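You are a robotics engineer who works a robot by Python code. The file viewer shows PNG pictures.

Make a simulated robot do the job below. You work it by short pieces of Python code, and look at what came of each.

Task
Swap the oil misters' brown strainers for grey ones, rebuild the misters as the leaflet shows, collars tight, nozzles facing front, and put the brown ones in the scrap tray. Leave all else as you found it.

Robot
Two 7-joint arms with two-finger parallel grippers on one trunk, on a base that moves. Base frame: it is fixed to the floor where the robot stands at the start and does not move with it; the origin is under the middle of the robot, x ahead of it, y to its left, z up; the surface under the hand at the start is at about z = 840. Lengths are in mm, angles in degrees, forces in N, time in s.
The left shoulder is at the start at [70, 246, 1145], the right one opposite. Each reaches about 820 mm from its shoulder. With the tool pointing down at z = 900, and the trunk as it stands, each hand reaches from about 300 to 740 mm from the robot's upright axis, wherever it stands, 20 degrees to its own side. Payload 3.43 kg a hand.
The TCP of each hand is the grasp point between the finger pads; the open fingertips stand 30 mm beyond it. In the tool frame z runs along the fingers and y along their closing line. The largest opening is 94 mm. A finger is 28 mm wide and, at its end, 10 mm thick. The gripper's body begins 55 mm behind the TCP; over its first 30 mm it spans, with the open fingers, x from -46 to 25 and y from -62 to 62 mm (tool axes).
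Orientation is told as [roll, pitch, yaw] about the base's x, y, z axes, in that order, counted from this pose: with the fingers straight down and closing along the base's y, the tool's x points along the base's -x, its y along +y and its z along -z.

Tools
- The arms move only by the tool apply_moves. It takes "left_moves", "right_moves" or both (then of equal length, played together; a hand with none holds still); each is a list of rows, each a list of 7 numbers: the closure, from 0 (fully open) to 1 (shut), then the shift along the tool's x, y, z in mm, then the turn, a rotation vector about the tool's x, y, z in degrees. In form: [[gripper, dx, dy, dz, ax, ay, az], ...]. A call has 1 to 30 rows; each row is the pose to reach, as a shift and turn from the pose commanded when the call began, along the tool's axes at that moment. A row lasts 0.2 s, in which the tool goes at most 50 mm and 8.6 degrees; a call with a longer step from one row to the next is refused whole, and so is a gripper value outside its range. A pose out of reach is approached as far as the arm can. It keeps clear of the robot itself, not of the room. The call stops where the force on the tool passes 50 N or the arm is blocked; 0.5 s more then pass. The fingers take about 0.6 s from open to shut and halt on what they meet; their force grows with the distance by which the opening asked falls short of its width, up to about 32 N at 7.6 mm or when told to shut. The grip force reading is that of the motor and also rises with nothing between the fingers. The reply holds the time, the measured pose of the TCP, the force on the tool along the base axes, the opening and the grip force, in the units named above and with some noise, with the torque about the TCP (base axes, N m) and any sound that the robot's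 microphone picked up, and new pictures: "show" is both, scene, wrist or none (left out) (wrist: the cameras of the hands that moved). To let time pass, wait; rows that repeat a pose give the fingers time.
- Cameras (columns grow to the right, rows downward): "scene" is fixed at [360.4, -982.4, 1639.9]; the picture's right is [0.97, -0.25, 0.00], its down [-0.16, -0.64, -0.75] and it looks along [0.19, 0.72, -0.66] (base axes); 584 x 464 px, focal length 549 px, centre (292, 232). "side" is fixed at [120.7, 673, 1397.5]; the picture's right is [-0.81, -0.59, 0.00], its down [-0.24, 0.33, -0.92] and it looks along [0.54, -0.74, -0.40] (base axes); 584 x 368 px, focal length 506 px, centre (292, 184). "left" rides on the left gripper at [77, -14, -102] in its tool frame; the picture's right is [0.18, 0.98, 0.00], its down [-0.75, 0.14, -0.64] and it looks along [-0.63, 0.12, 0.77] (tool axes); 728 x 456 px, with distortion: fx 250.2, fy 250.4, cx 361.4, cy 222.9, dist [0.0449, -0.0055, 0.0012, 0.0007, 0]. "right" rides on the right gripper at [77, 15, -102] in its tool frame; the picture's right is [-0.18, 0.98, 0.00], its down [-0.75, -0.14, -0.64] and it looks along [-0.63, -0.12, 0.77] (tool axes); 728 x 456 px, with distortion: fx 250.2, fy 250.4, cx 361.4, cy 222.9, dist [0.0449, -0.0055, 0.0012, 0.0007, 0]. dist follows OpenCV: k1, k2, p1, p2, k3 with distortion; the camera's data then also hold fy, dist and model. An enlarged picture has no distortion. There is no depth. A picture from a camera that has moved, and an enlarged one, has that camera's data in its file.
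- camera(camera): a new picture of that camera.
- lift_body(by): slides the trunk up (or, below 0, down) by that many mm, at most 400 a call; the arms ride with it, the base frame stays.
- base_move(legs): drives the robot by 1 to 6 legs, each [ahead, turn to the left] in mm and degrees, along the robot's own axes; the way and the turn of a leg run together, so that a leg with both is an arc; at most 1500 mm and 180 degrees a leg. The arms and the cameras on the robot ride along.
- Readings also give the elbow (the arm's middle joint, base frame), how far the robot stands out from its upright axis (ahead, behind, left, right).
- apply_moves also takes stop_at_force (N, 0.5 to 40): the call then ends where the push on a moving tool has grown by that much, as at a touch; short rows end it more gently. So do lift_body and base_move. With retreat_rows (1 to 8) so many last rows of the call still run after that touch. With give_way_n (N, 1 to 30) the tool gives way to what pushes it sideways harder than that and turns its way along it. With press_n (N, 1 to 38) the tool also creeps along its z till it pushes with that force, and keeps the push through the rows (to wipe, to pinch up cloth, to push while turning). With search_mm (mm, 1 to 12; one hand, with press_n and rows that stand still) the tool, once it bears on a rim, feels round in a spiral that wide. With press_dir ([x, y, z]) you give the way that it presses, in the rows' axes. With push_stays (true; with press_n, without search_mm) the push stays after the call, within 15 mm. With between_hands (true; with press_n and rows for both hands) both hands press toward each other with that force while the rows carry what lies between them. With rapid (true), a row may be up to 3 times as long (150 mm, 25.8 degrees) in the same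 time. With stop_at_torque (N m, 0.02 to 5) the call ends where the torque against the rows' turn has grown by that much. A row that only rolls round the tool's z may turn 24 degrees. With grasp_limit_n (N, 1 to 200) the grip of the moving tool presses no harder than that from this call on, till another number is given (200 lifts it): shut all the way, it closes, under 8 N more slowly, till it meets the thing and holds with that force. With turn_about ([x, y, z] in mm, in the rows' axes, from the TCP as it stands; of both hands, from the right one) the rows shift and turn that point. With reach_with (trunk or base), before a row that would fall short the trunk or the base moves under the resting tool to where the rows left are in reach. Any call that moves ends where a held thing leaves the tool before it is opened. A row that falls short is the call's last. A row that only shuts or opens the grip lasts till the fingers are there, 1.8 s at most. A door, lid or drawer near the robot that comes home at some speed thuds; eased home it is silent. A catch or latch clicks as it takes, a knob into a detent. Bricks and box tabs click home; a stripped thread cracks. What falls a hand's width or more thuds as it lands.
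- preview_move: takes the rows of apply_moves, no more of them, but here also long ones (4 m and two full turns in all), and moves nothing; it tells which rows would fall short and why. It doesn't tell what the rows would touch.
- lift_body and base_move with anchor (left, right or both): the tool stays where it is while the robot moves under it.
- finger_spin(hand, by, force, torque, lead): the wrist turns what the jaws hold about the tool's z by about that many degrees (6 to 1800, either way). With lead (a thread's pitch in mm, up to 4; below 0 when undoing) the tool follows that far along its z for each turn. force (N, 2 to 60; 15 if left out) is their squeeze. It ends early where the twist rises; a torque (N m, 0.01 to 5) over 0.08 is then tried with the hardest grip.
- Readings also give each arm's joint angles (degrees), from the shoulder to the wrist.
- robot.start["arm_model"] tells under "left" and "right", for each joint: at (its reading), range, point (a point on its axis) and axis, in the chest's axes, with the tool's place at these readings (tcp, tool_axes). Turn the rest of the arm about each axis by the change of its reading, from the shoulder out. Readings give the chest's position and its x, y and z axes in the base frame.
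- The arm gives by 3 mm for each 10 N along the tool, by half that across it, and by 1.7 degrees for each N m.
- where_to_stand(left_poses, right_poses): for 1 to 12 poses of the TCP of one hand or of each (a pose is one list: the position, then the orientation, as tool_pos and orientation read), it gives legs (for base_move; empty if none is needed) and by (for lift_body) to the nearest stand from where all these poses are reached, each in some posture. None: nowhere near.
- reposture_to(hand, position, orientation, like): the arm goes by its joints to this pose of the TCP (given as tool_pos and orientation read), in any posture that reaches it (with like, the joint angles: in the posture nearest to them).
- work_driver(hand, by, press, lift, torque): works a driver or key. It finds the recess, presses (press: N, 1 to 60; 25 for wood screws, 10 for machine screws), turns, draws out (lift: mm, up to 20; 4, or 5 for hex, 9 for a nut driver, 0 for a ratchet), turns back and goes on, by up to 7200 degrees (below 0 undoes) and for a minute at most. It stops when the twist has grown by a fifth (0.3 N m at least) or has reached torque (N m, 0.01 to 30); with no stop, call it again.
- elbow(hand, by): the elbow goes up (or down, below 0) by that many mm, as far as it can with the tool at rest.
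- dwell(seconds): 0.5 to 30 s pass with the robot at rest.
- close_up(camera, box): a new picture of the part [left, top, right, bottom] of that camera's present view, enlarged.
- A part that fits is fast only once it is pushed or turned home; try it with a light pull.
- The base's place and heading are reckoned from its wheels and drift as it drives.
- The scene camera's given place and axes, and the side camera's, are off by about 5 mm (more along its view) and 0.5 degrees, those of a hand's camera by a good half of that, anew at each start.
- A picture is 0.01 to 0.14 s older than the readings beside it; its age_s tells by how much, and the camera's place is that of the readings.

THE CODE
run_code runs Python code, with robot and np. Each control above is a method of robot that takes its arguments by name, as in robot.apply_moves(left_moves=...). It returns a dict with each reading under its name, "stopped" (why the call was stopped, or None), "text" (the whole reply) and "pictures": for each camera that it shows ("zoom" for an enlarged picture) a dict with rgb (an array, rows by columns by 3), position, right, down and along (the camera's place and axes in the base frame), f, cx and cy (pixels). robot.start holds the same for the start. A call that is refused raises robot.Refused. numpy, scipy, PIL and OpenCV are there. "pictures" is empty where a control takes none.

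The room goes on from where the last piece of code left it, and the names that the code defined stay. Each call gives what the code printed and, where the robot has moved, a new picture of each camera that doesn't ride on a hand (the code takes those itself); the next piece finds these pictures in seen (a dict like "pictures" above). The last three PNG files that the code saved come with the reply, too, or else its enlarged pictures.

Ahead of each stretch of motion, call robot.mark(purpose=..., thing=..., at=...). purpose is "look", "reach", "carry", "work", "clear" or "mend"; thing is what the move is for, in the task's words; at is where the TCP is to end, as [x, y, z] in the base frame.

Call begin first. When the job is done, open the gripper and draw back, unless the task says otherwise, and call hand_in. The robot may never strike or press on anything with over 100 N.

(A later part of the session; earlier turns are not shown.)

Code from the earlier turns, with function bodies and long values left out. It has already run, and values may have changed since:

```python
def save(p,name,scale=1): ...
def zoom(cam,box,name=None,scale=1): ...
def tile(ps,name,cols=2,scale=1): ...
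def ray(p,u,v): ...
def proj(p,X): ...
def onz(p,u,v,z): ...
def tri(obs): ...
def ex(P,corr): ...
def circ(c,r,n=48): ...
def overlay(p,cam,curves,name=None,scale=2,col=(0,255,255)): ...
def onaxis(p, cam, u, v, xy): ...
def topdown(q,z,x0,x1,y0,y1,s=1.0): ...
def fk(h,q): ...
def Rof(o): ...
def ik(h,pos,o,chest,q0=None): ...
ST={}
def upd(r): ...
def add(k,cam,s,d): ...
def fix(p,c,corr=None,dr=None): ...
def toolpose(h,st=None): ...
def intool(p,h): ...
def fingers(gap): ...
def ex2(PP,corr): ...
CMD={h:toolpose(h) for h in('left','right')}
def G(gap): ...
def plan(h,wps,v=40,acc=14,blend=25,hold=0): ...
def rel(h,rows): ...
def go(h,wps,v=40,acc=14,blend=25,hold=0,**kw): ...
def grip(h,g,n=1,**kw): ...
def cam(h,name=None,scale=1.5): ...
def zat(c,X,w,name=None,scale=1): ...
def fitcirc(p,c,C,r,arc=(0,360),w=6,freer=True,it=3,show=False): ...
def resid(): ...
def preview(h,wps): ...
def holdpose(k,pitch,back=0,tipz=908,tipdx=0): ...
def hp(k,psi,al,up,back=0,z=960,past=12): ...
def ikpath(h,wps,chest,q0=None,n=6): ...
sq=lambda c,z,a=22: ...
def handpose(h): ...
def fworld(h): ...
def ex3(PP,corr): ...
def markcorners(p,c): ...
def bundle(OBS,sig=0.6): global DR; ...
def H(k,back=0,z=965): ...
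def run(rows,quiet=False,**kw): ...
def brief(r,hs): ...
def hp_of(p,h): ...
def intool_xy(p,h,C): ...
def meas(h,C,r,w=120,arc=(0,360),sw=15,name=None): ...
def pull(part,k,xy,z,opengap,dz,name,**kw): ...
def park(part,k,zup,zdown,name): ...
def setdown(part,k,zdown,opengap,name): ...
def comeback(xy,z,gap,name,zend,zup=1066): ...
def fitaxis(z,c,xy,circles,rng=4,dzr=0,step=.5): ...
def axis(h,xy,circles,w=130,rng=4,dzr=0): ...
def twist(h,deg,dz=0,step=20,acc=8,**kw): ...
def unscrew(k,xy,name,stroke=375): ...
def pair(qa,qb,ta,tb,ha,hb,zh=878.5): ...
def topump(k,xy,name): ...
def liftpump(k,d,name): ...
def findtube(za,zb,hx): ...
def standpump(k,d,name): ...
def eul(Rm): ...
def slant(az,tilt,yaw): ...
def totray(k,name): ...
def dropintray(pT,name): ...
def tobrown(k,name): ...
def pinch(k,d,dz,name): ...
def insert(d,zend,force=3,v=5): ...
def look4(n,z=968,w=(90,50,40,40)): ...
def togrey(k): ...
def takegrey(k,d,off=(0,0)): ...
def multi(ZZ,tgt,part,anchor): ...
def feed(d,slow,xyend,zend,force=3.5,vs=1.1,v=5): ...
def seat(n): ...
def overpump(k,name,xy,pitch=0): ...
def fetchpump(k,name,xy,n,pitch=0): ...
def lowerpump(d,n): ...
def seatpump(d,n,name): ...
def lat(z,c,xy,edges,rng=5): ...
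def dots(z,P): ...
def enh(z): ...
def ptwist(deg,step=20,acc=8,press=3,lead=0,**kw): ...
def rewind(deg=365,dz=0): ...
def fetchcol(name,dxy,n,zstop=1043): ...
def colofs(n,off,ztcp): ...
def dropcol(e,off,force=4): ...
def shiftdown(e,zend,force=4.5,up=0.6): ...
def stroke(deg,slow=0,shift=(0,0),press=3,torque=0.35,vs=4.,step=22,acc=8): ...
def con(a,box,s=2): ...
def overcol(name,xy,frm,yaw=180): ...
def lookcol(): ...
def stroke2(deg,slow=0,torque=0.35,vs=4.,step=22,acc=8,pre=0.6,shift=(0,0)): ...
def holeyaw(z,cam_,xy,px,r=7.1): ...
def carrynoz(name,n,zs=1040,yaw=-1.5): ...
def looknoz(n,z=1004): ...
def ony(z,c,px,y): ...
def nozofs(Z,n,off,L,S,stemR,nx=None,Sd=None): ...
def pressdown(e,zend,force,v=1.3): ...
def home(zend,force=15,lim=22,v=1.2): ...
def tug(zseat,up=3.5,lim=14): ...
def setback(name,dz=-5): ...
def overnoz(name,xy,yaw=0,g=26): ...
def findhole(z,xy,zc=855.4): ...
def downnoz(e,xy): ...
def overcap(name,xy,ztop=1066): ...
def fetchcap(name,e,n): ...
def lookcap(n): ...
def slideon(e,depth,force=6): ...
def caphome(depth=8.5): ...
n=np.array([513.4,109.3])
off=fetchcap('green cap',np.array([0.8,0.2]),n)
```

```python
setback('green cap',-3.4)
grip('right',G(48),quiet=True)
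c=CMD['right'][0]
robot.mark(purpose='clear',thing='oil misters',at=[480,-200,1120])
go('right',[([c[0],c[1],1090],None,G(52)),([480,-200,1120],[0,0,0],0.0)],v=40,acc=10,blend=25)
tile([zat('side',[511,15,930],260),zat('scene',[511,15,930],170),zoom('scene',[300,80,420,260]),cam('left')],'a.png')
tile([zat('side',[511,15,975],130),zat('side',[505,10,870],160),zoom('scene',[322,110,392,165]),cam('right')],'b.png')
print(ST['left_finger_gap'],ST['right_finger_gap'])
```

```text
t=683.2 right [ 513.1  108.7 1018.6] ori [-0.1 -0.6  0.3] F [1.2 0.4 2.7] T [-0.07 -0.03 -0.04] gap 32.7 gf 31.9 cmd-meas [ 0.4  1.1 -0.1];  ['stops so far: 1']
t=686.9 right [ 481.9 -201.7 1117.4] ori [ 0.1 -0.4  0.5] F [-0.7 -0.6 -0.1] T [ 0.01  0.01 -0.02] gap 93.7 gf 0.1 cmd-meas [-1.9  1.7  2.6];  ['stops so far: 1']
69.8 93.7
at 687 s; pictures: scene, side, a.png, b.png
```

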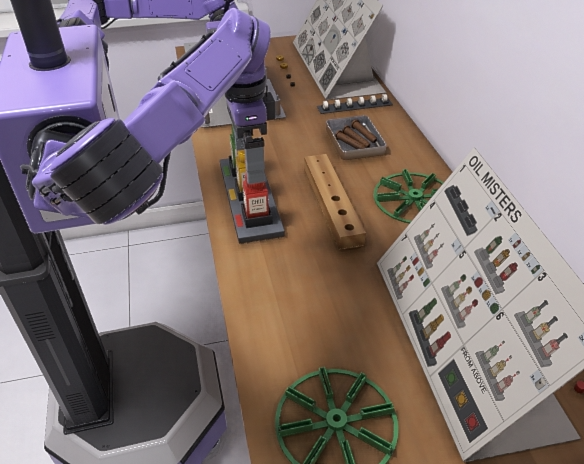

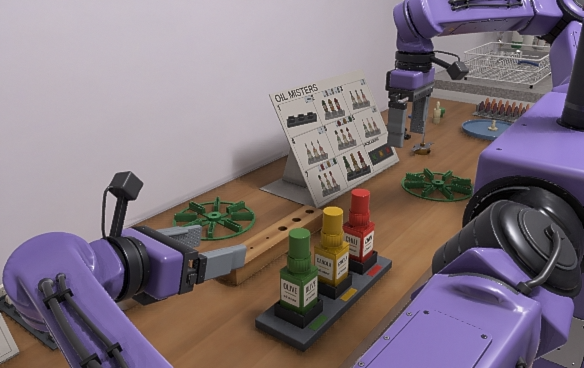

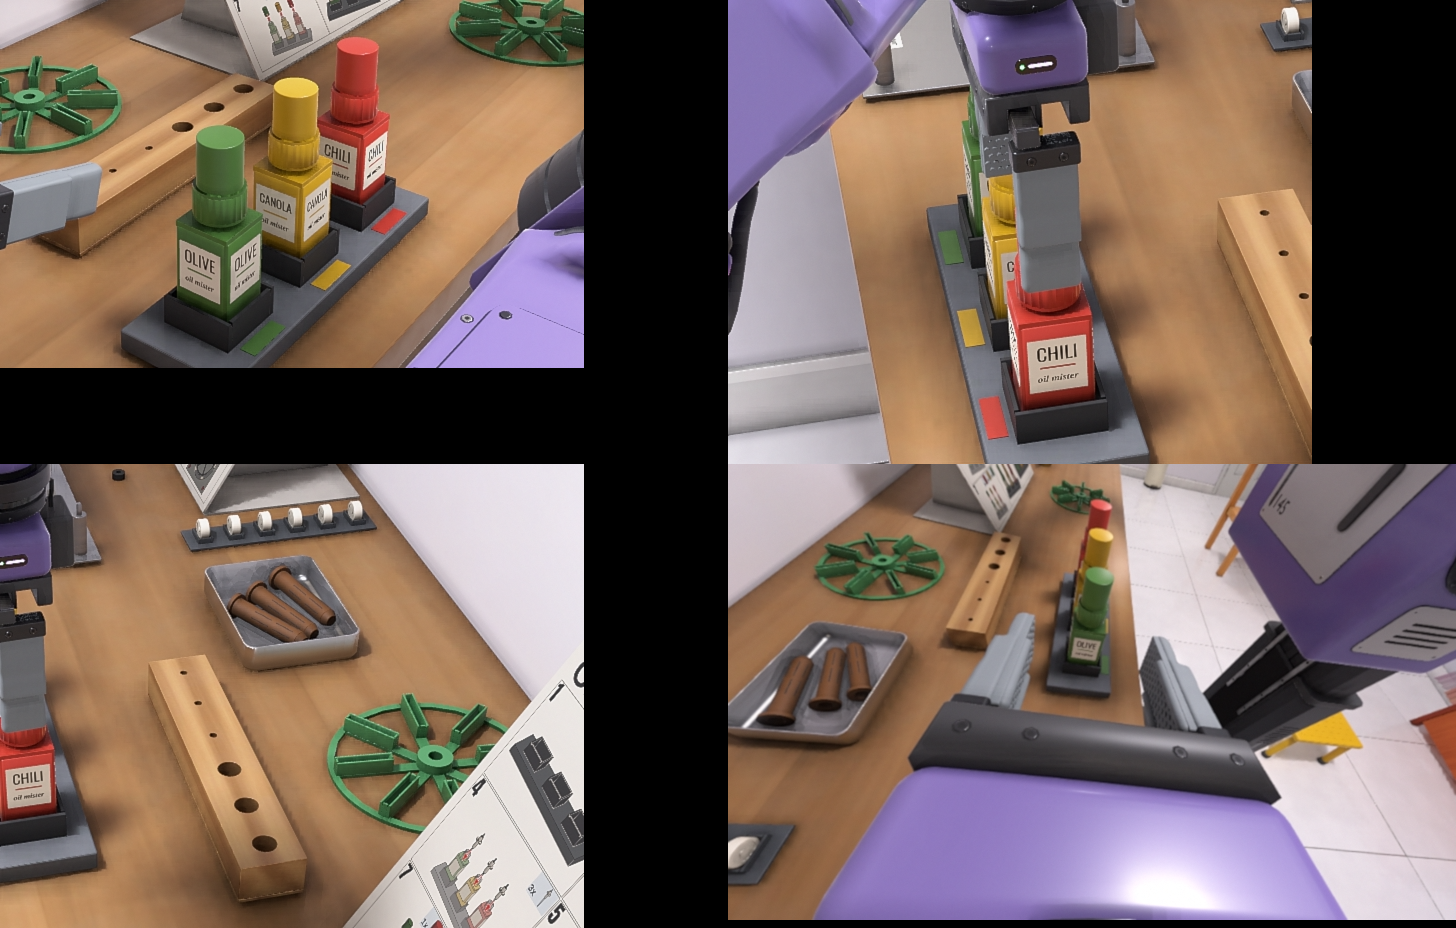

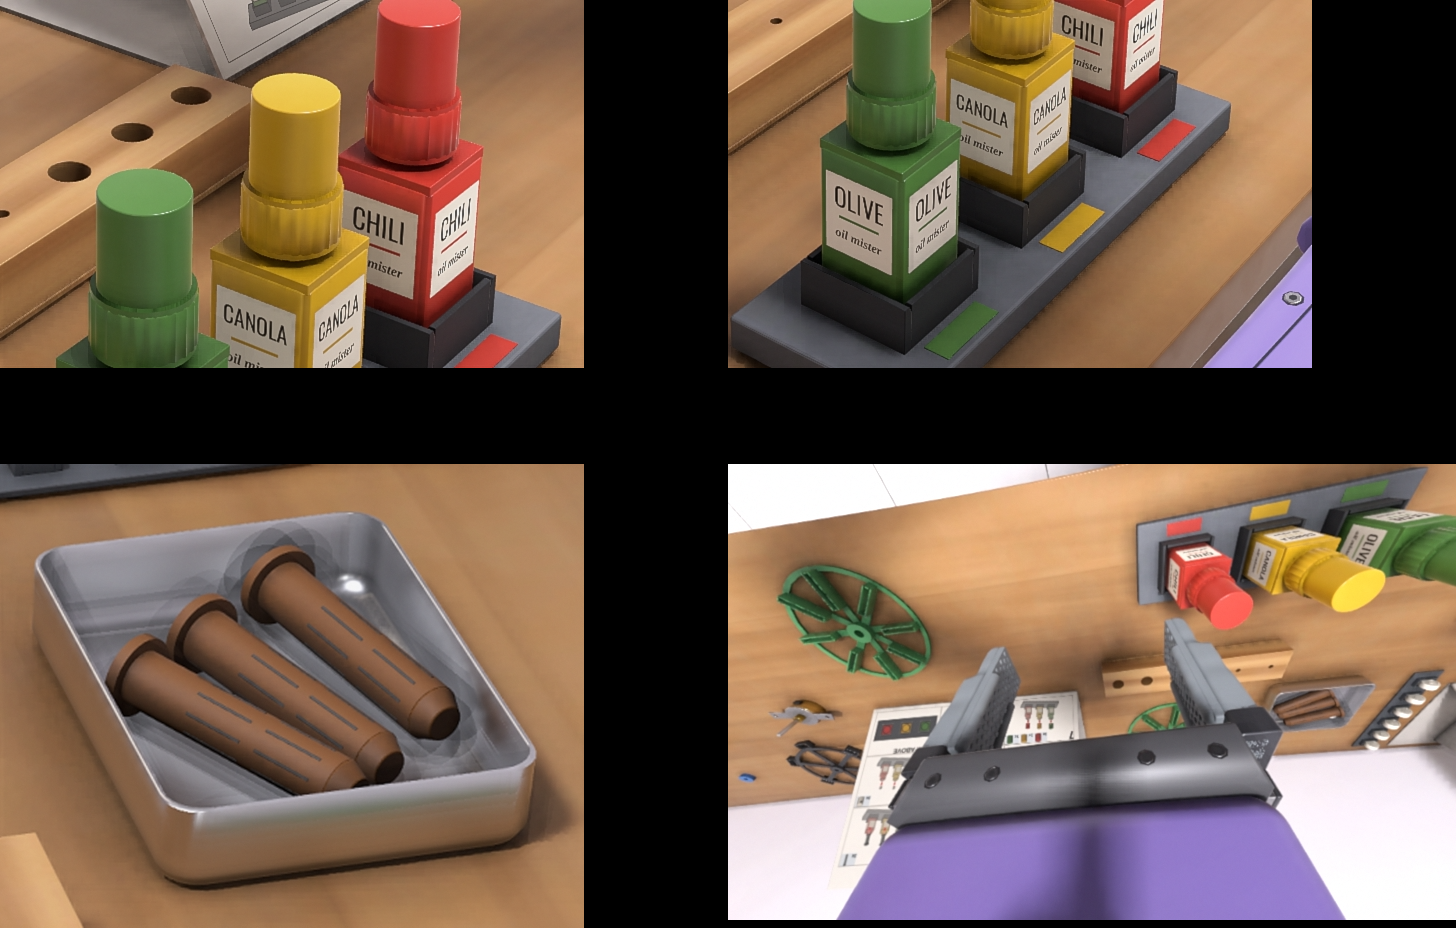

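Request:
hand_in()

```text
Handed in.
```

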